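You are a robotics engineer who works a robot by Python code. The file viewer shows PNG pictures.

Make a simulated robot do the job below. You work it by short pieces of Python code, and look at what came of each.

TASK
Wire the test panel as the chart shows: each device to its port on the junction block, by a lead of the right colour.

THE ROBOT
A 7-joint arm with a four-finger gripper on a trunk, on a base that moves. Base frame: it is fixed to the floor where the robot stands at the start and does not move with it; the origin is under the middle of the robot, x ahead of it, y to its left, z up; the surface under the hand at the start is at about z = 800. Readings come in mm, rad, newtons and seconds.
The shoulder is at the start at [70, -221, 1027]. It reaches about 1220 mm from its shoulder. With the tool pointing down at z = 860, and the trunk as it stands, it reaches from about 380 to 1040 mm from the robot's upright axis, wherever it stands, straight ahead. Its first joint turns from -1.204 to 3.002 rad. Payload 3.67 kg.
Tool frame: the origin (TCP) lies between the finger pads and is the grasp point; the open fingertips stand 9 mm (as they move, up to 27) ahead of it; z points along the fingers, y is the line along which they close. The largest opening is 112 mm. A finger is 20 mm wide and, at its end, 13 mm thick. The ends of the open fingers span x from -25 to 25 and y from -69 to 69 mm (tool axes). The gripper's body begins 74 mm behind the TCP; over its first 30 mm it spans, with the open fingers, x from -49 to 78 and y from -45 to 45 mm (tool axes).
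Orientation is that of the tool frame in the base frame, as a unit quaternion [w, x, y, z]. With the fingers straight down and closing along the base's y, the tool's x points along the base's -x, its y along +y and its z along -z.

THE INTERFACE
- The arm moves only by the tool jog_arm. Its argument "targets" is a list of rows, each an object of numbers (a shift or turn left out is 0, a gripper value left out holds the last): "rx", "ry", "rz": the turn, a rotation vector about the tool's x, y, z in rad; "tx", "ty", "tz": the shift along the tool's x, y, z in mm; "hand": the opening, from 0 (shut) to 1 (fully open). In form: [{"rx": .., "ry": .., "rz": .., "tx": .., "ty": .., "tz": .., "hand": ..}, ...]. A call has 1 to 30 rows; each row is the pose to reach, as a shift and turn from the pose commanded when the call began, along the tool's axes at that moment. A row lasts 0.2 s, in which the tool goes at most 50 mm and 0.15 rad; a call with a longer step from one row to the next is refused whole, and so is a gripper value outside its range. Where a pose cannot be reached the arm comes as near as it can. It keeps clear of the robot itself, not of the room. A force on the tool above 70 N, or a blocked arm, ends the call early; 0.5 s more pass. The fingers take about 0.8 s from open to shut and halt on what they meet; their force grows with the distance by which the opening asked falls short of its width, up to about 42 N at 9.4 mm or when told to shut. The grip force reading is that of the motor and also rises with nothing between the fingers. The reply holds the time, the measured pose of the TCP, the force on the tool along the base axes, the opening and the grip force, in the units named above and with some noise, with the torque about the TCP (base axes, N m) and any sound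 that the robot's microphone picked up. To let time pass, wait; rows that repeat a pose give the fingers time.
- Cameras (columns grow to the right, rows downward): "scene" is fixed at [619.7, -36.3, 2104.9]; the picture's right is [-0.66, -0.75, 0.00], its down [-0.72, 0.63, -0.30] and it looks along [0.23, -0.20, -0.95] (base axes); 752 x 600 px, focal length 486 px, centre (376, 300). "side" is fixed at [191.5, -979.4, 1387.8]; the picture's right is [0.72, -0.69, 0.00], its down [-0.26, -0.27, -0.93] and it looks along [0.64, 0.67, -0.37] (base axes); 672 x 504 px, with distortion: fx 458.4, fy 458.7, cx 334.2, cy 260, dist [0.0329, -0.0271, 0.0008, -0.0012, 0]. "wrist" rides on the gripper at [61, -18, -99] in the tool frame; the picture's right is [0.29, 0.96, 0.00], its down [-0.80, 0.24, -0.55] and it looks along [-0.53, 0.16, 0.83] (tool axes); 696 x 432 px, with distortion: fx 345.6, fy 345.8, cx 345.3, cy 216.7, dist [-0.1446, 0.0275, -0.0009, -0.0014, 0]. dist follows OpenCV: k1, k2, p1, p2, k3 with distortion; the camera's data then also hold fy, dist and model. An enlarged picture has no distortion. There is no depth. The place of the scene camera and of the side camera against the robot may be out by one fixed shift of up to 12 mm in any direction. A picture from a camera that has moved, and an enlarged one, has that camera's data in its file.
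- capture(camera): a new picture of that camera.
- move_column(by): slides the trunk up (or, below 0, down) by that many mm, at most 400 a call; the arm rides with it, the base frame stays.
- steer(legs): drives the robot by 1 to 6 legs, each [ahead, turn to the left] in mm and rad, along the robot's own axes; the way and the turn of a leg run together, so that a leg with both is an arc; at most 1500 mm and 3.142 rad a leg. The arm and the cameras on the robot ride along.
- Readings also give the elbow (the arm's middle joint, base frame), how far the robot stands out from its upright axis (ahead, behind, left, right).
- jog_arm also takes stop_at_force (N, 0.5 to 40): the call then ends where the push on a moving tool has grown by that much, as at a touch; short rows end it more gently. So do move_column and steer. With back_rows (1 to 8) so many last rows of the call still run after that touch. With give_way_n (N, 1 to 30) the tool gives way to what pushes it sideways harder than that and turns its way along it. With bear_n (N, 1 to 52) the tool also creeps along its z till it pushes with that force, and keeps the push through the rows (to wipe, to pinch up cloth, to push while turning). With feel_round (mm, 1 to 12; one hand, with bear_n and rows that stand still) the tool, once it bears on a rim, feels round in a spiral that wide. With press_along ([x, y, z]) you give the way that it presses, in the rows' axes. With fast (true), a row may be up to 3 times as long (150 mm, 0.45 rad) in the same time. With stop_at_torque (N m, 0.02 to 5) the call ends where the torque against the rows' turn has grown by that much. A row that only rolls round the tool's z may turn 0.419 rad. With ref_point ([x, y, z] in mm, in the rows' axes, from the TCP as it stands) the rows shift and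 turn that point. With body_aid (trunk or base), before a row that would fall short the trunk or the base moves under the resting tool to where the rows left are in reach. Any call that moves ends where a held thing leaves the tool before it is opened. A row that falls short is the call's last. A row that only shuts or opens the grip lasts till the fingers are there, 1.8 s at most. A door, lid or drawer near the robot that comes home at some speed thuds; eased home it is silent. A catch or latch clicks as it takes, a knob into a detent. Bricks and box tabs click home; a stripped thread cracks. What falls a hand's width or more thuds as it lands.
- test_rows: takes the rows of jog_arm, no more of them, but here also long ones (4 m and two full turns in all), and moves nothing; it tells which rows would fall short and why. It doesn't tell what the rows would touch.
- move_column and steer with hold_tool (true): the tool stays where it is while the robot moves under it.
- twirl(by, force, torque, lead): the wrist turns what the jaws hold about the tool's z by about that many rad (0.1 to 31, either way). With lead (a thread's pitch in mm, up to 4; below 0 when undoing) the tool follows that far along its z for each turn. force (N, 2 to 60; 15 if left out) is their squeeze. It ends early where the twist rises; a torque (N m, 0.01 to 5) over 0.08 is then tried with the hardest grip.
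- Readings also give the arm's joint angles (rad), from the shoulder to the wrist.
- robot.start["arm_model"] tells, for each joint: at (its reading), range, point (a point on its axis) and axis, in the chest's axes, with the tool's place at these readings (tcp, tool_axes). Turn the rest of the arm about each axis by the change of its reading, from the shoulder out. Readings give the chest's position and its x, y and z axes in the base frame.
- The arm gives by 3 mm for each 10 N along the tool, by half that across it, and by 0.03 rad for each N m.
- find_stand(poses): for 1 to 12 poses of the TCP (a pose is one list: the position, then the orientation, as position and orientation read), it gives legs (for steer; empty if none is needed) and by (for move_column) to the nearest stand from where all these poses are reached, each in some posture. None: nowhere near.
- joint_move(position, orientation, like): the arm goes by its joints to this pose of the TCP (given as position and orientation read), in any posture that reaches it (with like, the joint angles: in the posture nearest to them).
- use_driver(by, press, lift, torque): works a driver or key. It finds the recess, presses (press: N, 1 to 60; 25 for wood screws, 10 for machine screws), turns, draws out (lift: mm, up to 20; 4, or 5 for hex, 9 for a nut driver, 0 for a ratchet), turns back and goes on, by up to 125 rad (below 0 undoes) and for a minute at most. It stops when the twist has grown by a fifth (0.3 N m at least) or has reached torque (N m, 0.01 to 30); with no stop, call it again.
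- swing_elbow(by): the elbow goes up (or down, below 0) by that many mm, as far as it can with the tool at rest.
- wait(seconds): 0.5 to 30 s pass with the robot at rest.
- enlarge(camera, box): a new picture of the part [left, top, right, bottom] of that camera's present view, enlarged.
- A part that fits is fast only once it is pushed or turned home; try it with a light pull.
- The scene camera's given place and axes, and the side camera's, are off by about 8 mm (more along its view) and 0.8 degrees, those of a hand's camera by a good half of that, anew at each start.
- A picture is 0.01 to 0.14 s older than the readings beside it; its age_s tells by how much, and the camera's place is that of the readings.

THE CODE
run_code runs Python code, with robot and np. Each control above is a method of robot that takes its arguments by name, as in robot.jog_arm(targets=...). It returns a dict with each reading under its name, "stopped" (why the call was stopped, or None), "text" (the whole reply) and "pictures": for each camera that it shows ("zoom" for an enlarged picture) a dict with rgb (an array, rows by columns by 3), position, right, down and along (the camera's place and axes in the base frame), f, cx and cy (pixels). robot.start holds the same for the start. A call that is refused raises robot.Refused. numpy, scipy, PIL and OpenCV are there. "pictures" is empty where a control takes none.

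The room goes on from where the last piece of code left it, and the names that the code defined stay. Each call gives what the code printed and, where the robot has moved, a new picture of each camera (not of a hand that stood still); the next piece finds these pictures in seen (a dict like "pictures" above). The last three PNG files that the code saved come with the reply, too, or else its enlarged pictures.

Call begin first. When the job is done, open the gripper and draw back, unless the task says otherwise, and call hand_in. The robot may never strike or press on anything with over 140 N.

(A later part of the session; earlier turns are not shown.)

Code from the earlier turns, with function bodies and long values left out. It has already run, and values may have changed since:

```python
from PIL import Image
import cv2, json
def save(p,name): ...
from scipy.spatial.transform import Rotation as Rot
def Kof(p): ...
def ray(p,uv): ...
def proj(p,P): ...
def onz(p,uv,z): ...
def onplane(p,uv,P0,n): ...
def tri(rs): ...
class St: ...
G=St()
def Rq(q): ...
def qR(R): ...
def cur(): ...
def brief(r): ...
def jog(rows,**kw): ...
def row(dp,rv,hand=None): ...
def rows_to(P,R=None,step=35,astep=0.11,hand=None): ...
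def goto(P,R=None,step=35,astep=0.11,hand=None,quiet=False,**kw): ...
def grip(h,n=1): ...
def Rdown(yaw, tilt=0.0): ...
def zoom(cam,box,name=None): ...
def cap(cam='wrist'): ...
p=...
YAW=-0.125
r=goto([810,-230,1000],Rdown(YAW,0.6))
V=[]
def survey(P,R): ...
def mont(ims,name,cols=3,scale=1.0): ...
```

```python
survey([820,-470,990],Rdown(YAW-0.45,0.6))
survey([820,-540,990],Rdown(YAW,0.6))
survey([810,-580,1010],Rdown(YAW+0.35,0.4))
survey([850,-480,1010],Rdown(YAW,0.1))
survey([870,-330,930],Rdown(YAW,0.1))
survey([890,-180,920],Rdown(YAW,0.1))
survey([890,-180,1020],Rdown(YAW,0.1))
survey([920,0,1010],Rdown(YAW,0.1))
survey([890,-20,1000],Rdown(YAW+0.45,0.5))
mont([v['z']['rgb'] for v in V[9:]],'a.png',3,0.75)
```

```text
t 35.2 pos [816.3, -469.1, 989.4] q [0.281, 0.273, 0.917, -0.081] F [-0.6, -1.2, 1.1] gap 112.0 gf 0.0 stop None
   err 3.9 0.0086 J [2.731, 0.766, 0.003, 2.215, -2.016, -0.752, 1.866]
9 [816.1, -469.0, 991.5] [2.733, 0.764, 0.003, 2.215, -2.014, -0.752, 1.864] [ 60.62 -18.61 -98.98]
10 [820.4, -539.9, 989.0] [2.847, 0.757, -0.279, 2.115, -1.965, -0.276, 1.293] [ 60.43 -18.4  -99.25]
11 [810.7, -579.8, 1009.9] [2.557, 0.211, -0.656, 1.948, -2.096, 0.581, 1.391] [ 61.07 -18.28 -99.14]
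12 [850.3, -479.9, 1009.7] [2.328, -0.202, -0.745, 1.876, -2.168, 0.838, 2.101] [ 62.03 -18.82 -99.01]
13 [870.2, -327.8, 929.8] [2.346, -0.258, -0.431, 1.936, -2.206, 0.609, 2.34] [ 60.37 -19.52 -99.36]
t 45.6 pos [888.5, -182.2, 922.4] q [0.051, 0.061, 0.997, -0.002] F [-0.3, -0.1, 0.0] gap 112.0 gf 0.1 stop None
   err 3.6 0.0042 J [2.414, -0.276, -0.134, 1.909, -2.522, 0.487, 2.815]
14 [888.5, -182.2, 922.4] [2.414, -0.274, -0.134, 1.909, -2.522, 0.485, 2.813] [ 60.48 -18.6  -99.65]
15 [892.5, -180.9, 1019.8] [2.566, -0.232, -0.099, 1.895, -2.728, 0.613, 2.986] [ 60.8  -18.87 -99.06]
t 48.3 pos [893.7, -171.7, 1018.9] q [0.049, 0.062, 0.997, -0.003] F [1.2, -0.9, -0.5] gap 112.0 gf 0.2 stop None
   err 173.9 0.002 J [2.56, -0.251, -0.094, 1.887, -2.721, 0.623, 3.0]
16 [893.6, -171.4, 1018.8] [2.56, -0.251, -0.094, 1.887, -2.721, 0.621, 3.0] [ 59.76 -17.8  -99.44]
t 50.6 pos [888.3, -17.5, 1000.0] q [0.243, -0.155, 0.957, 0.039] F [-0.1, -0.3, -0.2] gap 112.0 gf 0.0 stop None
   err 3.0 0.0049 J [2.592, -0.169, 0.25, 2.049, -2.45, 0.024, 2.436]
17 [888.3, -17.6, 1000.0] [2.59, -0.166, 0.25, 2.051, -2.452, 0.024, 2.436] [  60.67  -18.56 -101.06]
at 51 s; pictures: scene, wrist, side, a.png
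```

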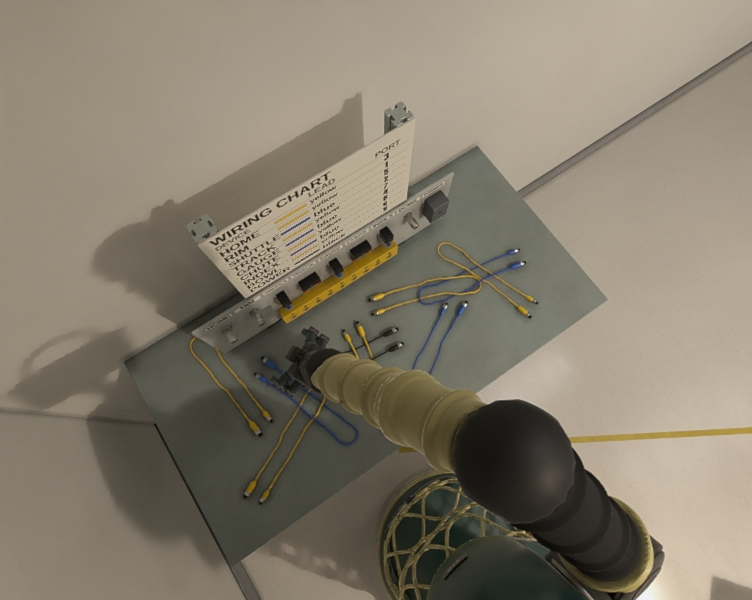

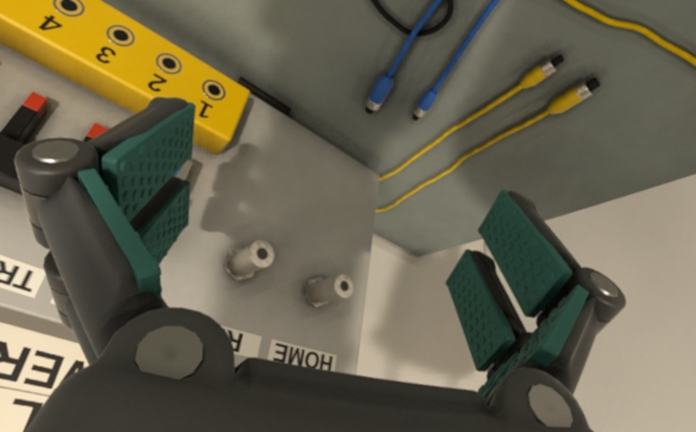

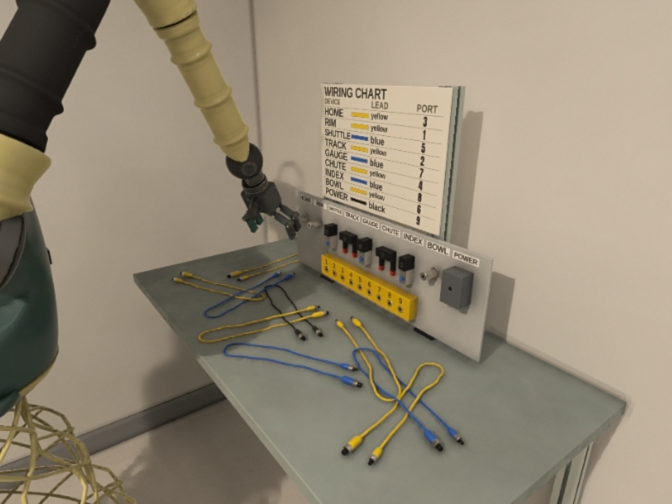

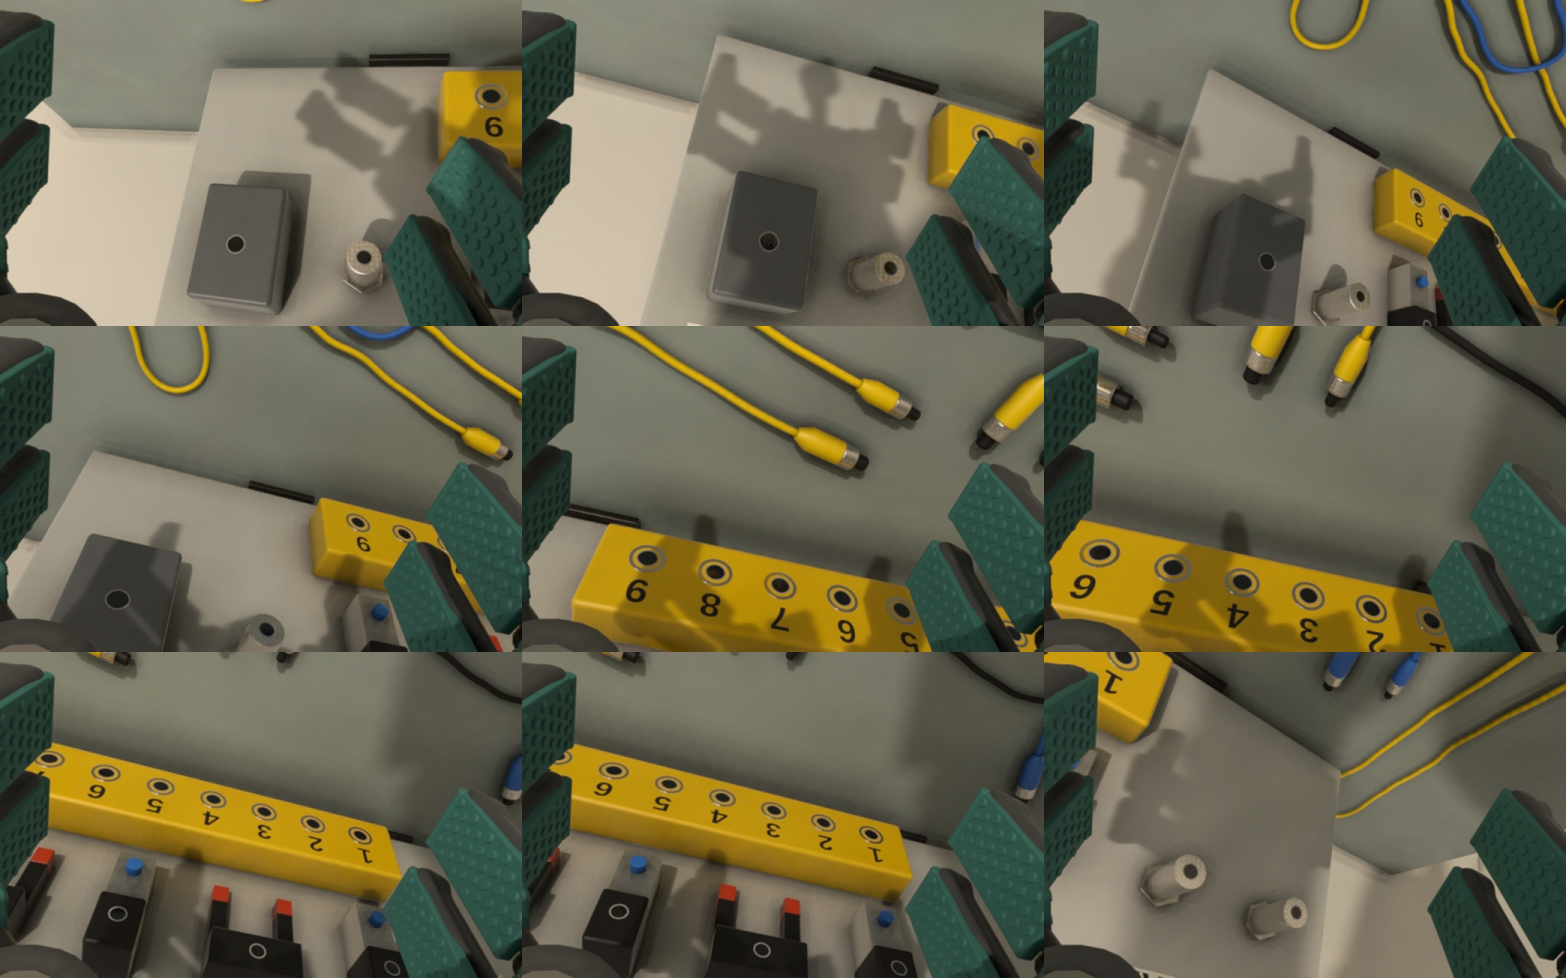

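```python
print(V[0]['z']['rgb'].shape,{k:v for k,v in V[0]['z'].items() if k!='rgb'})
L={0:{'8':(102,62),'7':(152,76),'6':(200,89),'5':(247,101),'4':(292,113),'3':(335,125),'2':(378,136),'1':(418,147),'CHUTE':(112,219),'GAUGE':(221,240),'TRACK':(318,264)},
1:{'5':(617,66),'4':(672,80),'3':(724,94),'2':(775,107),'1':(824,120),'GAUGE':(558,225),'TRACK':(685,253),'SHUTTLE':(803,274)},
2:{'1':(1172,14),'SHUTTLE':(1114,180),'RIM':(1244,207),'HOME':(1366,236)},
3:{'6':(65,425),'5':(103,424),'4':(143,423),'3':(186,423),'2':(232,422),'1':(281,421),'GAUGE':(54,557),'TRACK':(151,569),'SHUTTLE':(251,576),'RIM':(376,585)},
4:{'9':(604,451),'8':(646,451),'7':(690,451),'6':(737,452),'5':(789,452),'4':(844,453),'3':(904,453),'2':(969,454),'INDEX':(552,594),'CHUTE':(653,610),'GAUGE':(758,622),'TRACK':(892,641)},
5:{'9':(1168,398),'8':(1226,413),'7':(1283,428),'6':(1337,442),'5':(1388,456),'4':(1438,469),'INDEX':(1112,568),'CHUTE':(1252,600),'GAUGE':(1384,622)},
6:{'9':(317,720),'8':(368,735),'7':(416,749),'6':(463,763),'5':(508,776),'BOWL':(175,851),'INDEX':(295,882)},
7:{'9':(813,762),'8':(848,782),'7':(880,799),'6':(908,815),'BOWL':(701,876),'INDEX':(795,910),'CHUTE':(865,936)},
8:{'9':(1113,680),'8':(1175,716),'7':(1228,746),'6':(1273,773),'5':(1312,795),'4':(1346,815),'3':(1376,833),'2':(1403,848),'1':(1427,862),'CHUTE':(1177,927)},
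9:{'9':(491,96),'POWER':(235,244),'BOWL':(364,257)},
10:{'POWER':(768,241),'BOWL':(890,268)},
11:{'POWER':(1267,261),'BOWL':(1360,296),'9':(1417,197),'8':(1445,213)},
12:{'9':(357,522),'8':(404,533),'POWER':(117,599),'BOWL':(267,629)},
13:{'9':(647,558),'8':(715,572),'7':(780,586),'6':(842,598),'5':(901,610)},
14:{'6':(1100,553),'5':(1172,568),'4':(1242,582),'3':(1308,596),'2':(1371,608)},
15:{'6':(106,773),'5':(160,786),'4':(213,799),'3':(264,812),'2':(313,824),'1':(359,835),'GAUGE':(117,914),'TRACK':(257,951)},
16:{'6':(613,771),'5':(669,784),'4':(722,798),'3':(773,810),'2':(823,823),'1':(871,835),'GAUGE':(619,911),'TRACK':(761,950)},
17:{'RIM':(1190,871),'HOME':(1295,912)}}
OBS=[]
for k,d in L.items():
    kk=k%9
    for n,(u,v) in d.items():
        OBS.append([k,n,np.array([(u-522*(kk%3)+0.5)/0.75-0.5,(v-326*(kk//3)+0.5)/0.75-0.5])])
names=[str(i) for i in range(1,10)]+['HOME','RIM','SHUTTLE','TRACK','GAUGE','CHUTE','INDEX','BOWL','POWER']
SK={}
for n in names:
    P,e=tri([ray(V[k]['z'],uv) for k,m,uv in OBS if m==n]); SK[n]=P; print(n,P.round(1),e)
```

```text
(434, 696, 3) {'position': array([ 702.2, -234.1, 1048.5]), 'right': array([-0.1175,  0.9797, -0.1626]), 'down': array([0.3756, 0.1953, 0.906 ]), 'along': array([ 0.9193,  0.0454, -0.3909]), 'f': 586.2, 'cx': 337.6, 'cy': 229.2, 'age_s': 0.027}
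1 [1020.1  -82.7  861.3] [1.63, 0.6, 1.49, 0.32, 1.94, 1.23, 0.86]
2 [1014.7 -120.7  861.9] [0.91, 1.24, 0.91, 2.7, 1.54, 1.6, 0.29, 1.33]
3 [1010.2 -158.1  862.3] [1.56, 1.47, 1.05, 2.51, 1.41, 1.34, 0.33, 0.88]
4 [1006.1 -195.3  861.8] [1.25, 1.98, 0.63, 2.89, 1.12, 1.66, 1.47, 0.2, 1.52]
5 [1002.1 -232.9  861.4] [1.28, 2.09, 0.66, 2.69, 1.02, 0.16, 2.19, 2.42, 1.22, 0.29, 1.29]
6 [ 997.1 -270.3  862.3] [1.6, 1.01, 2.75, 1.06, 0.56, 1.22, 2.04, 2.58, 2.14, 1.26, 1.91]
7 [ 990.  -308.5  864. ] [0.97, 0.29, 0.16, 1.36, 0.91, 1.92, 1.45]
8 [ 986.  -346.   863.2] [1.17, 0.98, 0.55, 0.93, 2.22, 2.48, 1.9, 3.46, 1.1]
9 [ 981.8 -383.6  862.8] [1.38, 1.11, 1.29, 2.6, 3.3, 2.81, 2.18, 2.95, 1.17]
HOME [1025.9   65.7  977.4] [0.64, 0.64]
RIM [1011.8   -8.5  978.4] [0.89, 1.25, 1.72]
SHUTTLE [1016.2  -83.2  976.2] [0.65, 1.19, 0.86]
TRACK [1016.8 -159.8  975.8] [0.6, 1.78, 0.78, 2.45, 0.88, 0.23]
GAUGE [ 999.9 -232.4  976. ] [0.62, 1.75, 0.68, 2.69, 0.61, 0.84, 1.02]
CHUTE [ 995.4 -307.2  977.5] [0.17, 0.06, 1.1, 1.08, 1.45]
INDEX [ 980.  -380.5  977.4] [0.52, 0.57, 0.9, 0.93]
BOWL [ 960.  -455.6  977.6] [1.98, 2.81, 0.72, 2.19, 1.63, 1.67]
POWER [ 950.6 -529.3  977.3] [0.61, 1.52, 0.54, 1.69]
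at 51 s; pictures: none, as the robot has not moved
```

```python
from scipy.optimize import least_squares, minimize
from scipy.ndimage import map_coordinates, gaussian_filter
np.set_printoptions(precision=2,suppress=True,linewidth=150)
nn=np.array([np.cos(-0.128),np.sin(-0.128),0]); ee=np.array([-nn[1],nn[0],0]); up=np.array([0,0,1.])
def ringfit(p,P,rmin,rmax,search=1.5):
    g=gaussian_filter(np.log(p['rgb'].astype(float).mean(2)+12),0.6)
    rr=np.arange(rmin,rmax,0.15); th=np.linspace(0,2*np.pi,48,endpoint=False)
    D=rr[:,None,None]*(np.cos(th)[None,:,None]*ee+np.sin(th)[None,:,None]*up)
    def prof(c):
        uv=proj(p,(P+c[0]*ee+c[1]*up+D).reshape(-1,3))
        return map_coordinates(g,[uv[:,1],uv[:,0]],order=1,mode='nearest').reshape(len(rr),-1)
    def f(c): return -(np.diff(prof(c).mean(1))**2).sum()
    gs=np.arange(-search,search+0.01,0.5)
    c=min(((a,b) for a in gs for b in gs),key=f)
    s=minimize(f,c,method='Nelder-Mead',options=dict(xatol=0.01,fatol=1e-7,initial_simplex=[c,(c[0]+.3,c[1]),(c[0],c[1]+.3)]))
    Q=P+s.x[0]*ee+s.x[1]*up
    return proj(p,Q)[0],s.x,-s.fun,rr,prof(s.x).mean(1)
OB2=[]
for k,n,uv in OBS:
    p=V[k]['z']; P=onplane(p,uv,SK[n],nn)
    u2,c,s,rr,pr=ringfit(p,P,2.5,10.5 if n.isdigit() else (7 if n=='POWER' else 5.5))
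    OB2.append([k,n,u2])
    if np.linalg.norm(c)>0.8: print('big',k,n,c)
    if (k,n) in [(13,'8'),(5,'INDEX'),(9,'POWER'),(6,'BOWL')]:
        d=np.diff(pr); print(n,[(round(rr[i]+.075,1),round(d[i],2)) for i in range(1,len(d)-1) if abs(d[i])>0.025 and abs(d[i])>=max(abs(d[i-1]),abs(d[i+1]))])
def camR(p): return np.stack([p['right'],p['down'],p['along']],1)
def corr(p,x,pos=None):
    R=camR(p); U,_,Vt=np.linalg.svd(R); R=U@Vt
    R2=R@Rot.from_rotvec(x[3:6]).as_matrix()
    q=dict(p); q['position']=np.array(p['position'] if pos is None else pos)+R@x[:3]; q['right'],q['down'],q['along']=R2[:,0],R2[:,1],R2[:,2]
    return q
CT=np.mean([Rq(v['r']['orientation']).inv().apply(v['full']['position']-np.array(v['r']['position'])) for v in V],0); print('CT',CT)
def ba(mode):
    def res(x):
        cams=[corr(v['z'],x,None if mode==0 else np.array(v['r']['position'])+Rq(v['r']['orientation']).apply(CT)) for v in V]
        P=x[6:].reshape(-1,3)
        return np.concatenate([proj(cams[k],P[names.index(n)])[0]-uv for k,n,uv in OB2])
    x0=np.r_[np.zeros(6),np.concatenate([SK[n] for n in names])]
    s=least_squares(res,x0,x_scale=np.r_[1,1,1,.003,.003,.003,np.ones(54)])
    print(mode,'rms px',np.sqrt(np.mean(s.fun**2)),s.x[:3],s.x[3:6]*1000)
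    return s
s0=ba(0); s1=ba(1)
```

```text
INDEX [(np.float64(3.5), np.float64(0.21)), (np.float64(4.7), np.float64(-0.2))]
BOWL [(np.float64(3.6), np.float64(0.14))]
big 7 6 [ 1.   -0.57]
POWER [(np.float64(4.7), np.float64(0.17)), (np.float64(5.9), np.float64(-0.05))]
big 11 8 [ 0.41 -0.74]
8 [(np.float64(4.7), np.float64(0.17)), (np.float64(7.7), np.float64(-0.05)), (np.float64(9.3), np.float64(0.04))]
big 13 7 [-0.03 -0.85]
big 15 6 [-0.4  -0.74]
big 15 3 [-0.15 -0.79]
big 16 6 [-0.03 -1.22]
big 16 4 [-0.03 -1.06]
big 16 2 [ 0.1  -0.97]
big 16 1 [ 0. -1.]
CT [ 60.53 -18.64 -99.59]
0 rms px 1.0310903050740723 [ 2.17 -4.19 -6.  ] [-1.2  -4.86  2.98]
1 rms px 1.011493254362706 [ 0.92 -2.13 -4.25] [3.44 0.46 4.41]
at 51 s; pictures: none, as the robot has not moved
```

```python
def panel(x):
    # x: origin(3) of port5, yaw, pitch of ports, then 9 devices (n,e,z) relative
    n_=np.array([np.cos(x[3]),np.sin(x[3]),0]); e_=np.array([-n_[1],n_[0],0])
    D={str(i):x[:3]+e_*(5-i)*x[4] for i in range(1,10)}
    for j,m in enumerate(names[9:]): D[m]=x[:3]+n_*x[5+3*j]+e_*x[6+3*j]+up*x[7+3*j]
    return D,n_,e_
xp=np.r_[SK['5'],-0.128,38,np.concatenate([[(SK[m]-SK['5'])@nn,(SK[m]-SK['5'])@ee,115] for m in names[9:]])]
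def ba2(w):
    nv=len(V)
    base=[(1-w)*v['z']['position']+w*(np.array(v['r']['position'])+Rq(v['r']['orientation']).apply(CT)) for v in V]
    ks=[[o for o in OB2 if o[0]==k] for k in range(nv)]
    def res(x):
        D,_,_=panel(x[6:38]); dv=x[38:].reshape(nv,6); out=[]
        for k in range(nv):
            c=corr(V[k]['z'],x[:6]+dv[k],base[k])
            out.append((proj(c,[D[o[1]] for o in ks[k]])-np.array([o[2] for o in ks[k]])).ravel()/0.2)
        return np.r_[np.concatenate(out),(dv/[.6,.6,.6,.0015,.0015,.0015]).ravel(),x[:3]/3,x[3:6]/0.005]
    x0=np.r_[np.zeros(6),xp,np.zeros(6*nv)]
    s=least_squares(res,x0,x_scale='jac',loss='soft_l1')
    no=2*len(OB2); dv=s.x[38:].reshape(nv,6)
    C=np.linalg.inv(s.jac.T@s.jac)
    print(w,'cost',round(s.cost,1),'px',np.sqrt(np.mean(s.fun[:no]**2))*.2,'cam',s.x[:3],s.x[3:6]*1000,'sd',np.sqrt(np.diag(C))[:3],'dv',dv.std(0)*[1,1,1,1e3,1e3,1e3])
    print('   ',s.x[6:9],round(s.x[9],4),s.x[10])
    return s
ss=[ba2(w) for w in (0,0.5,1)]
print(ss[1].x[11:38].reshape(9,3))
```

```text
0 cost 23.1 px 0.043361848797690734 cam [ 2.69 -3.12 -5.75] [-0.69 -4.87  4.78] sd [0.77 0.81 0.71] dv [0.35 0.56 0.3  0.55 0.74 0.68]
    [ 997.71 -232.37  860.31] -0.1222 37.99513010414023
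0.5 cost 18.4 px 0.04250422821944991 cam [ 3.13 -2.75 -5.39] [-0.6  -4.69  4.59] sd [0.77 0.79 0.66] dv [0.28 0.38 0.26 0.49 0.69 0.68]
    [ 998.13 -231.76  860.35] -0.1218 37.99505569390985
1 cost 20.9 px 0.044158740677364694 cam [ 3.49 -2.39 -4.94] [-0.53 -4.38  4.33] sd [0.81 0.8  0.68] dv [0.46 0.35 0.28 0.48 0.71 0.68]
    [ 998.58 -231.21  860.36] -0.1213 37.98925489112955
[[  -9.93  300.08  115.02]
 [ -10.08  224.95  115.04]
 [  -2.1   149.95  115.  ]
 [   5.82   74.98  115.  ]
 [  -2.17    0.01  114.99]
 [   5.8   -74.98  114.99]
 [  -2.03 -149.97  114.97]
 [ -10.12 -224.97  115.  ]
 [ -10.28 -299.98  115.02]]
at 51 s; pictures: none, as the robot has not moved
```

```python
S=ss[1]; XC=S.x[:6].copy(); SK,nn,ee=panel(S.x[6:38]); YAW=float(S.x[9])
r=goto([760,-150,1080],Rdown(YAW,0.3))
r=robot.move_column(by=-200,hold_tool=True); G.last=r; print(r['text'])
r=robot.joint_move(position=[760,-200,1080],orientation=qR(Rdown(YAW,0.0)),like=[2.6,0.6,0.7,1.9,-0.6,-1.3,0.7]); G.last=r; print(r['text'])
```

```text
t 53.4 pos [758.8, -152.8, 1077.6] q [0.153, 0.061, 0.986, -0.009] F [0.4, 0.9, 0.4] gap 112.0 gf 0.1 stop None
   err 3.9 0.0081 J [2.901, -0.25, 0.049, 2.288, -2.658, 0.328, 2.969]
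time: 54.0
position: [758.9, -153.1, 1077.5]
orientation: [0.152, 0.059, 0.987, -0.011]
ft_force: [-0.2, -0.7, -0.5]
ft_torque: [-0.03, 0.0, 0.01]
finger_gap: 112.0
grasp_force: 0.1
joint angles: [2.901, -0.253, 0.047, 2.286, -2.656, 0.332, 2.967]
elbow: [386.4, -91.4, 1656.4]
out of reach, approached as far as the arm can: row 1
trunk travel left (down, up): [-623.0, 217.0]
robot x, y, heading: [158.6, 1.2, -0.002]
stands out: [634.0, 280.0, 300.0, 303.0]
chest position: [161.1, -0.1, 1177.5]
chest axes: [[1.0, -0.0014, -0.0002], [0.0014, 1.0, 0.0002], [0.0002, -0.0002, 1.0]]
time: 58.0
position: [760.4, -200.3, 1080.1]
orientation: [0.002, 0.062, 0.998, 0.002]
ft_force: [-1.2, 0.1, 0.2]
ft_torque: [-0.01, -0.01, -0.04]
finger_gap: 112.0
grasp_force: 0.1
joint angles: [2.639, 0.593, 0.506, 2.142, -0.915, -0.986, 0.995]
elbow: [470.6, -497.7, 1548.2]
trunk travel left (down, up): [-623.0, 217.0]
robot x, y, heading: [158.6, 1.2, -0.002]
stands out: [666.0, 280.0, 300.0, 591.0]
chest position: [160.6, -1.3, 1176.2]
chest axes: [[1.0, -0.0014, 0.0001], [0.0014, 1.0, 0.0006], [-0.0001, -0.0006, 1.0]]
at 58 s; pictures: scene, wrist, side
```

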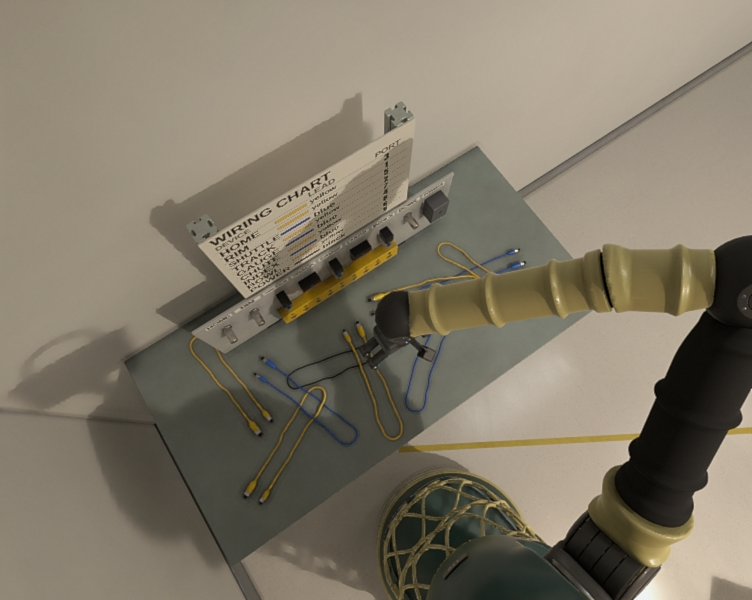

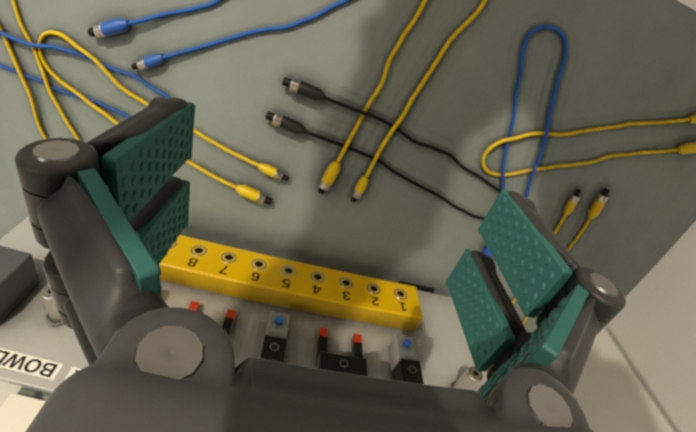

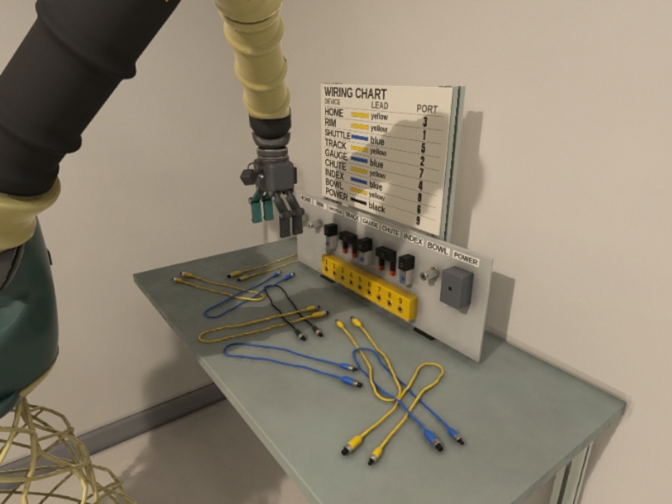

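```python
r=robot.move_column(by=-170,hold_tool=True); G.last=r; brief(r); print(r['joint angles'],r['elbow'])
def fixcam(p):
    # corrected wrist camera: mean of both pose sources + mount correction
    r=G.last
    pos=0.5*np.array(p['position'])+0.5*(np.array(r['position'])+Rq(r['orientation']).apply(CT))
    return corr(p,XC,pos)
def W(box=None):
    return fixcam(cap() if box is None else zoom('wrist',box))
def ortho(p,C,u,v,w,h,res):
    # picture of the plane through C; u = picture right, v = picture down (unit vectors)
    a=(np.arange(w)-w/2)*res; b=(np.arange(h)-h/2)*res
    P=np.array(C)+a[None,:,None]*np.array(u)+b[:,None,None]*np.array(v)
    Pc=(P-p['position'])@camR(p); z=np.maximum(Pc[...,2],1e-3); x=Pc[...,0]/z; y=Pc[...,1]/z
    r2=x*x+y*y; bad=(Pc[...,2]<1)|(r2>2.5)
    if 'dist' in p:
        k1,k2,p1,p2,k3=p['dist']; f=1+k1*r2+k2*r2**2+k3*r2**3
        x,y=x*f+2*p1*x*y+p2*(r2+2*x*x),y*f+p1*(r2+2*y*y)+2*p2*x*y
    mx=(p['f']*x+p['cx']).astype(np.float32); my=(p.get('fy',p['f'])*y+p['cy']).astype(np.float32); mx[bad]=-10
    return cv2.remap(np.ascontiguousarray(p['rgb']),mx,my,cv2.INTER_CUBIC)
def topview(p,cx,cy,w=900,h=600,res=0.8,z=803,grid=100):
    im=ortho(p,[cx,cy,z],[0,-1,0],[-1,0,0],w,h,res)
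    for X in range(-2000,2000,grid):
        j=int(round(h/2-(X-cx)/res)); i=int(round(w/2-(X-cy)/res))
        if 0<=j<h: im[j,::6]=255; cv2.putText(im,str(X),(2,j-2),0,0.45,(255,0,0),1)
        if 0<=i<w: im[::6,i]=255; cv2.putText(im,str(X),(i+2,12),0,0.45,(255,0,0),1)
    return im
ims=[]
for y in (100,-200,-500):
    r=goto([770,y,1080],Rdown(YAW,-0.35),quiet=True); print(r['joint angles'])
    p=W(); ims.append(topview(p,850,y,800,650,0.8))
for i,n in zip(ims,'abc'): Image.fromarray(i).save(n+'.png')
```

```text
t 60.9 pos [760.0, -201.2, 1081.6] q [0.002, 0.063, 0.998, 0.0] F [-0.7, 0.4, 0.3] gap 112.0 gf 0.0 stop None
[2.806, 0.614, 0.607, 1.991, -0.724, -1.285, 0.883] [405.2, -505.3, 1411.4]
[2.508, 0.15, 0.885, 1.609, -0.29, -1.438, 0.991]
[2.642, 0.6, 0.66, 1.81, -0.522, -1.56, 0.791]
[2.759, 0.929, 0.45, 1.642, -0.838, -1.836, 0.461]
at 68 s; pictures: scene, wrist, side, a.png, b.png, c.png
```

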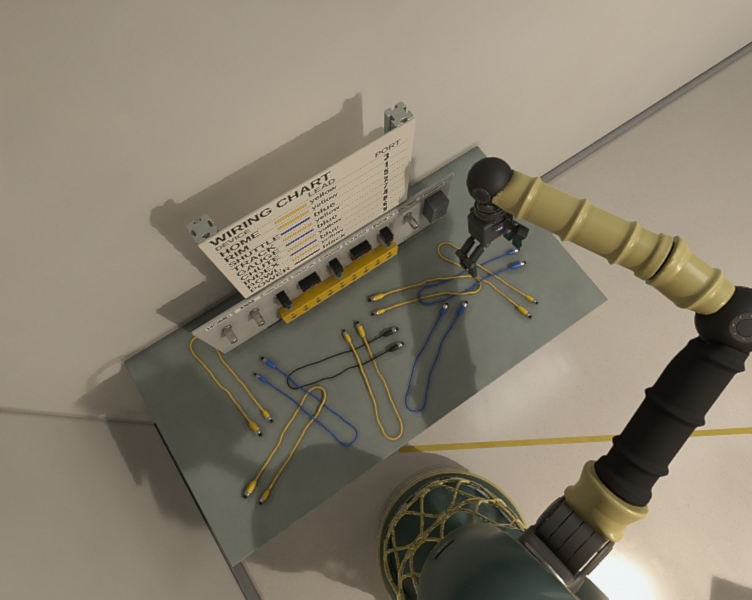

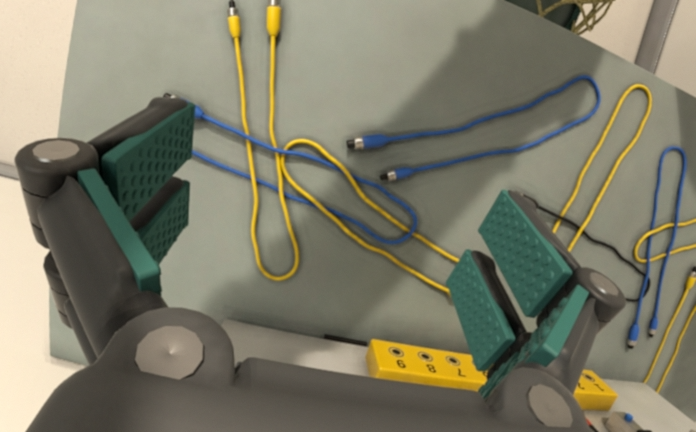

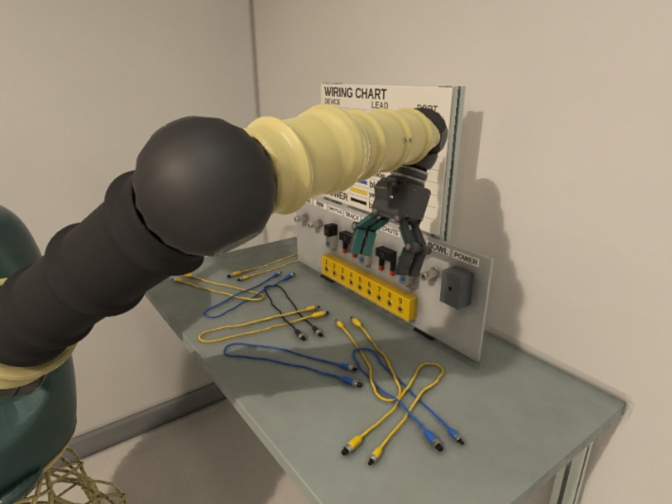

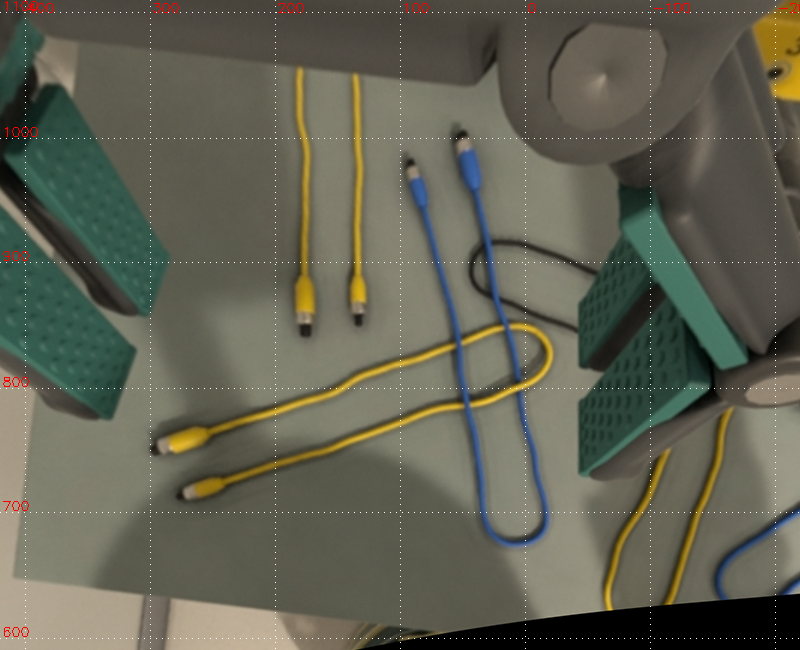

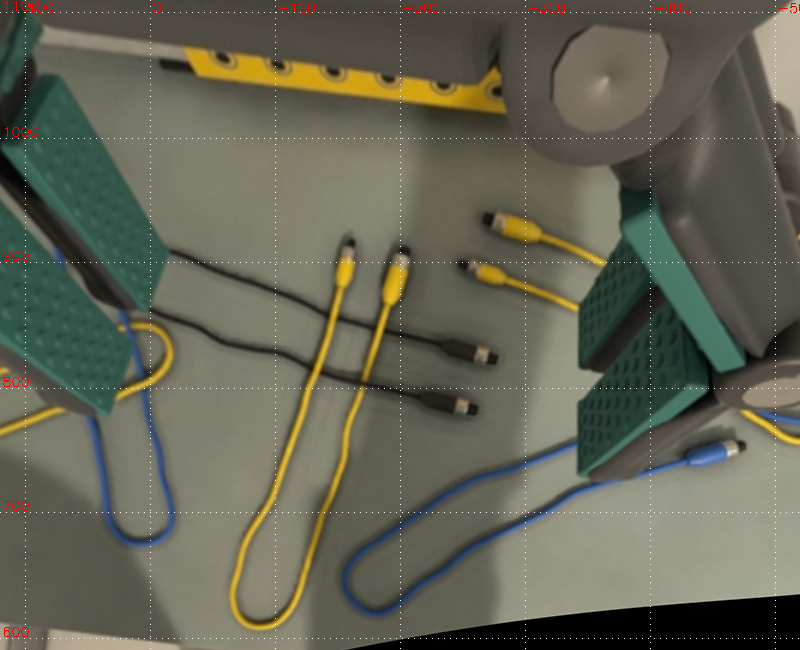

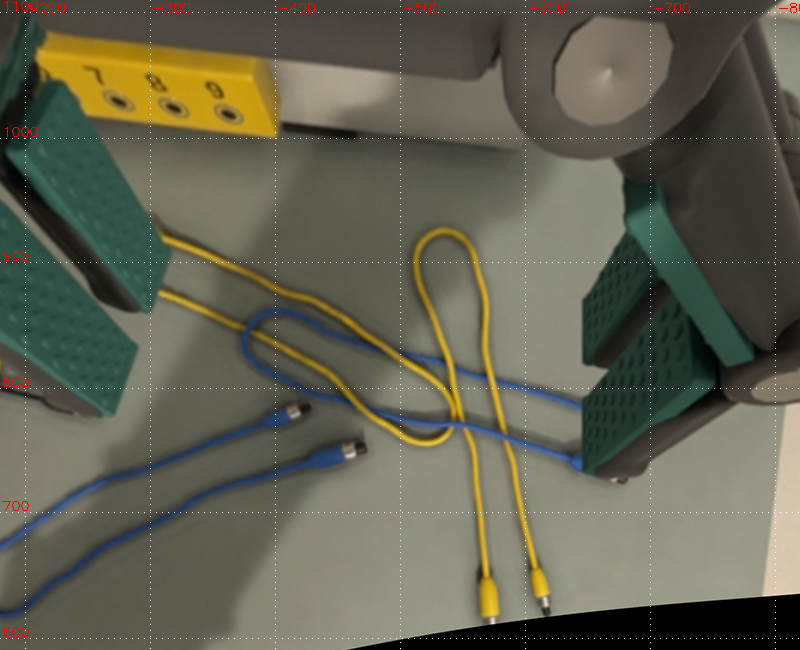

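```python
def zoomat(P,half=60,cam='wrist'):
    p=W() if cam=='wrist' else cap(cam)
    uv=proj(p,P)[0]; H,Wd=p['rgb'].shape[:2]
    hw=half*Wd/H
    u=np.clip(uv[0],hw,Wd-hw); v=np.clip(uv[1],half,H-half)
    b=[u-hw,v-half,u+hw,v+half]
    return W(b) if cam=='wrist' else zoom(cam,b)
p=zoomat([810,-490,803],75); Image.fromarray(topview(p,810,-490,900,600,0.3,grid=50)).save('a.png')
r=goto([780,0,1050],Rdown(YAW,-0.3),quiet=True)
p=zoomat([850,10,803],75); Image.fromarray(topview(p,850,10,900,700,0.3,grid=50)).save('b.png')
r=goto([850,-200,930],Rdown(YAW,-0.3),quiet=True)
p=zoomat([870,-200,803],110); Image.fromarray(topview(p,860,-200,1000,800,0.2,z=807,grid=20)).save('c.png')
```

```text
t 74.0 pos [845.1, -201.9, 928.8] q [-0.15, 0.059, 0.987, 0.008] F [0.1, 0.8, 0.2] gap 112.0 gf 0.0 stop None
   err 5.4 0.0036 J [2.423, 0.538, 0.609, 1.761, -0.658, -1.333, 0.742]
at 74 s; pictures: scene, wrist, side, a.png, b.png, c.png
```

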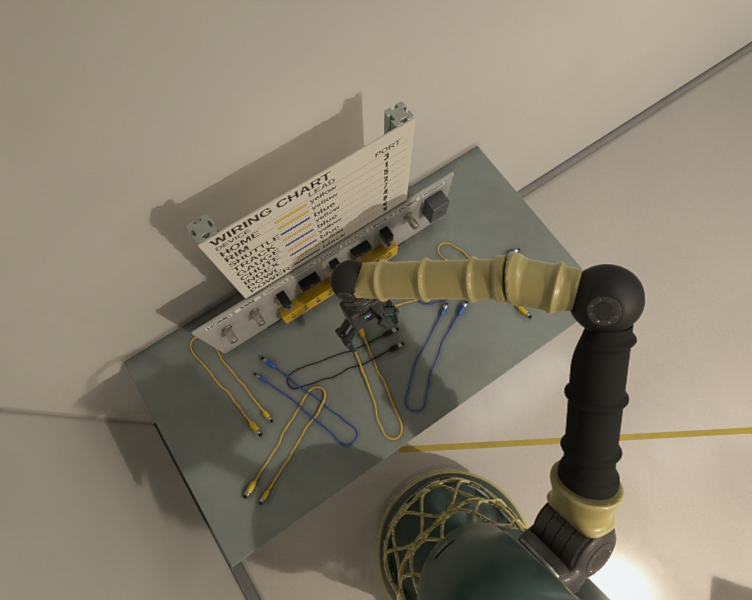

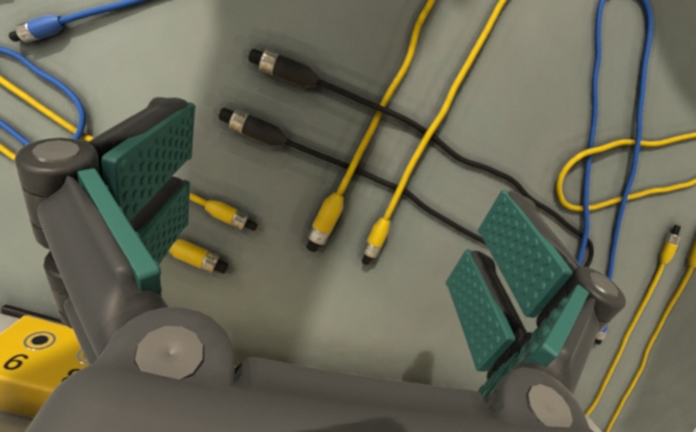

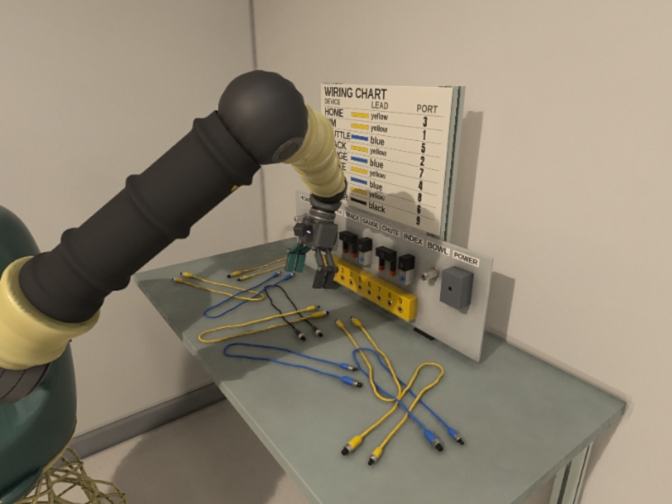

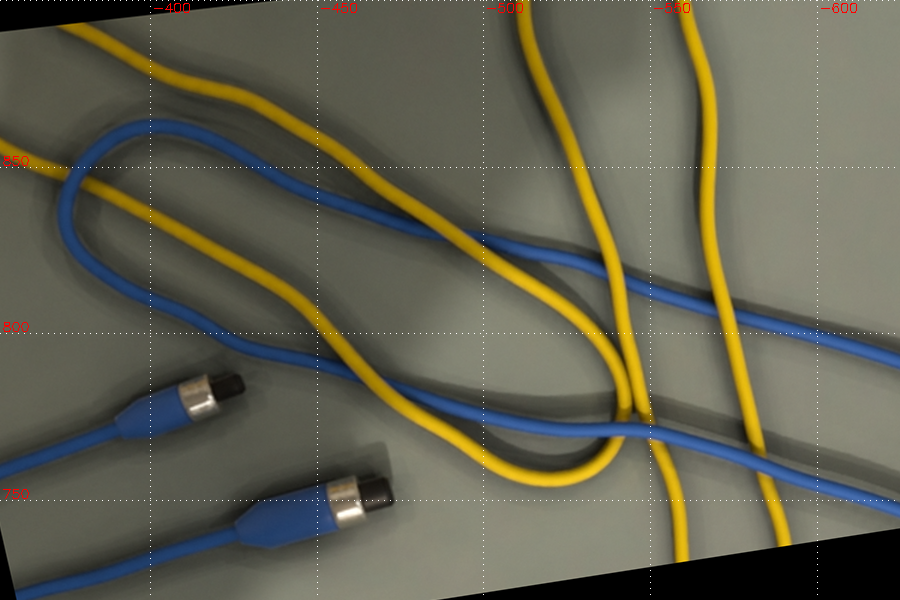

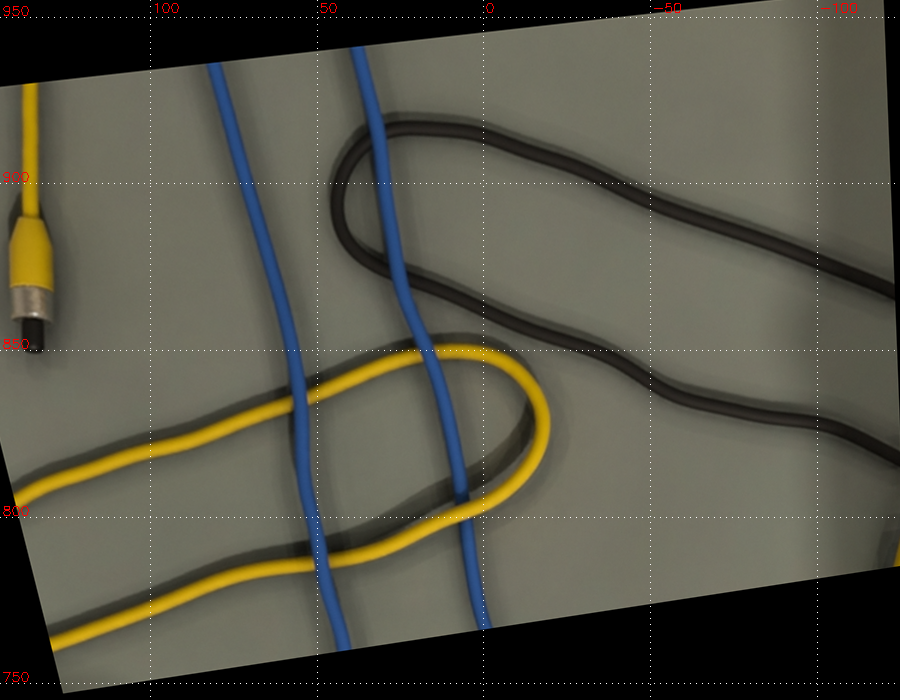

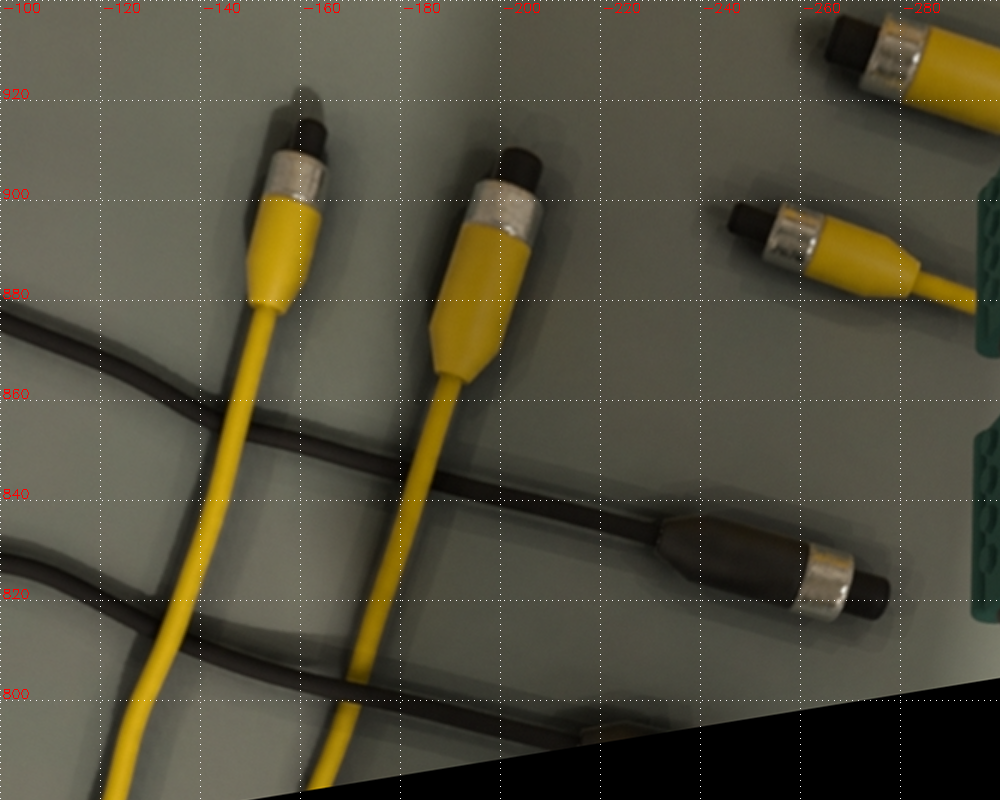

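```python
r=goto([760,-300,1100],Rdown(YAW,0),hand=15/112,quiet=True)
P=np.array([680,-520,1200.]); hd=np.arctan2(P[1]+979,P[0]-191)
def handview(h,name,ax):
    r=goto(P,Rdown(h,0),quiet=True); r=robot.wait(seconds=0.5); G.last=r
    p0,R0=cur()
    p=zoomat(p0+[0,0,125],120,'side')
    u=R0.apply([-1,0,0] if ax=='x' else [0,-1,0]); v=R0.apply([0,0,1])
    im=ortho(p,p0-v*120,u,v,700,900,0.35)
    for a in range(-100,101,25):
        i=int(350+a/0.35); im[::6,i]=255; cv2.putText(im,str(-a),(i+2,12),0,0.45,(255,0,0),1)
    for a in range(-275,36,25):
        j=int(450+(a+120)/0.35); im[j,::6]=255; cv2.putText(im,str(a),(2,j-2),0,0.45,(255,0,0),1)
    Image.fromarray(im).save(name); print(r['joint angles'])
handview(hd-np.pi/2,'a.png','x')
handview(hd,'b.png','y')
```

```text
[2.948, 1.211, 0.785, 1.792, -1.052, -2.016, 1.335]
[2.957, 1.22, 0.782, 1.799, -1.056, -2.011, -0.239]
at 83 s; pictures: scene, wrist, side, a.png, b.png
```

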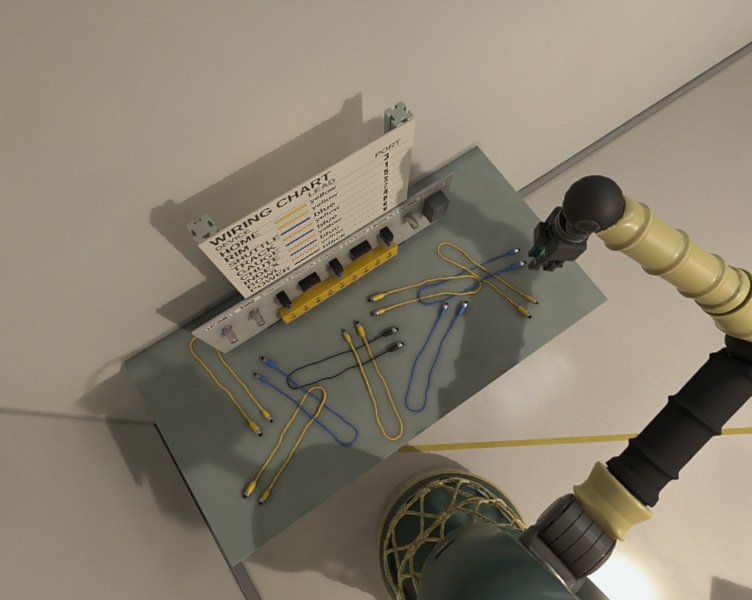

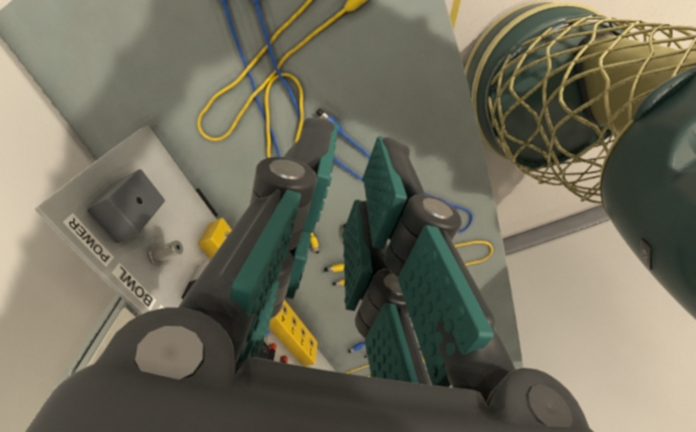

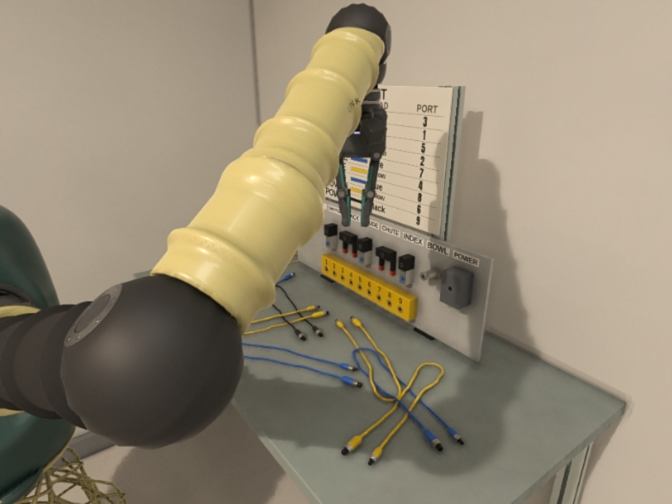

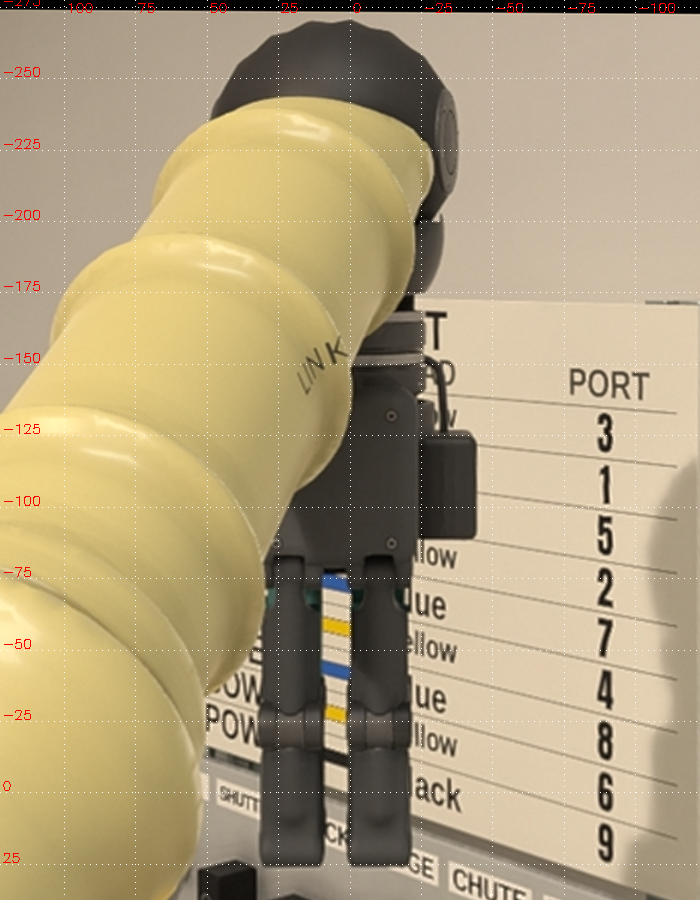

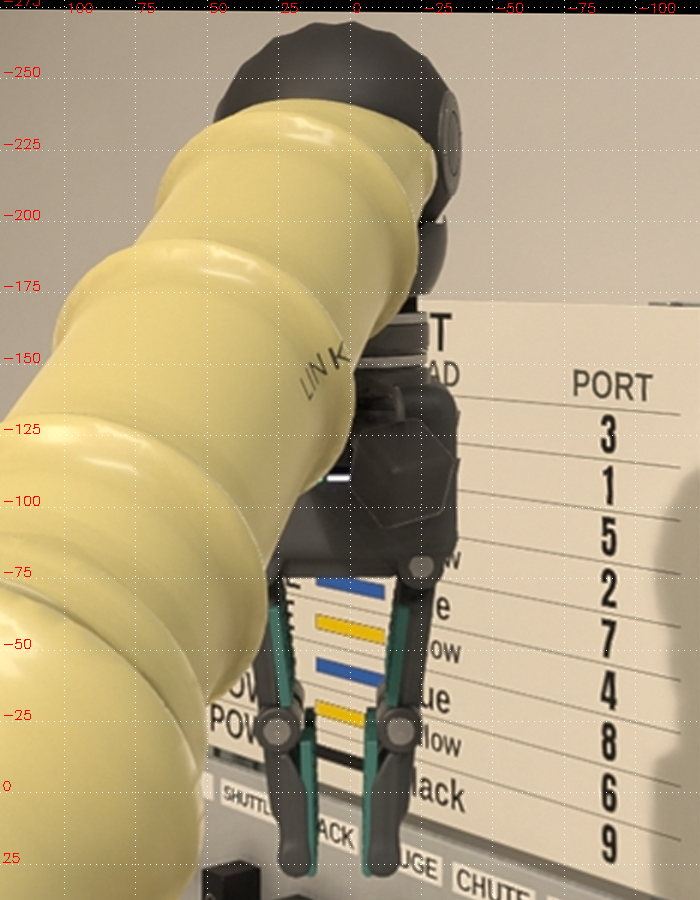

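```python
AL=0.09
r=goto([740,-200,1050],Rdown(YAW,0),hand=26/112,quiet=True)
r=goto([750,-62,850],Rdown(YAW,AL),quiet=True)
r=goto([750,-62,836],Rdown(YAW,AL))
r=goto([750,-62,822],None,step=1.0,stop_at_force=3)
print(r['text'])
r=robot.wait(seconds=0.5); G.last=r; brief(r); print(cap()['position'])
p0,R0=cur()
r=goto(p0+[0,0,30])
```

```text
t 89.0 pos [747.9, -61.1, 834.8] q [0.047, 0.061, 0.997, -0.005] F [-0.5, 0.1, -0.7] gap 26.3 gf 0.0 stop None
   err 2.6 0.0062 J [2.36, 0.461, 0.789, 2.187, -1.223, -0.93, 1.478]
t 91.6 pos [748.9, -62.9, 829.7] q [0.046, 0.063, 0.997, -0.003] F [-0.1, 0.1, 1.1] gap 26.3 gf 0.1 stop stopped in row 11: the force on the tool changed by as much as was asked; the commanded pose now lies on the row's line, as far along as the tool got
   err 7.8 0.006 J [2.346, 0.464, 0.789, 2.185, -1.237, -0.93, 1.484]
time: 91.6
position: [748.9, -62.9, 829.7]
orientation: [0.046, 0.063, 0.997, -0.003]
ft_force: [-0.1, 0.1, 1.1]
ft_torque: [0.03, -0.01, -0.01]
finger_gap: 26.3
grasp_force: 0.1
joint angles: [2.346, 0.464, 0.789, 2.185, -1.237, -0.93, 1.484]
elbow: [588.8, -430.4, 1318.7]
joints allow a turn about the tool's z of: [2.793, -4.538]
trunk travel left (down, up): [-453.0, 387.0]
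robot x, y, heading: [158.6, 1.2, -0.002]
stands out: [632.0, 280.0, 300.0, 524.0]
chest position: [160.0, -0.8, 1005.3]
chest axes: [[1.0, -0.0013, -0.0001], [0.0013, 1.0, 0.0003], [0.0001, -0.0003, 1.0]]
stopped in row 11: the force on the tool changed by as much as was asked; the commanded pose now lies on the row's line, as far along as the tool got
t 92.1 pos [749.7, -63.0, 829.0] q [0.046, 0.062, 0.997, -0.003] F [-0.5, 0.0, 1.4] gap 26.3 gf 0.2 stop None
[679.2 -71.1 924.1]
t 93.3 pos [749.2, -60.6, 860.0] q [0.047, 0.06, 0.997, -0.003] F [0.3, 0.5, 0.3] gap 26.3 gf 0.0 stop None
   err 2.6 0.0045 J [2.388, 0.473, 0.81, 2.175, -1.176, -0.965, 1.445]
at 93 s; pictures: scene, wrist, side
```

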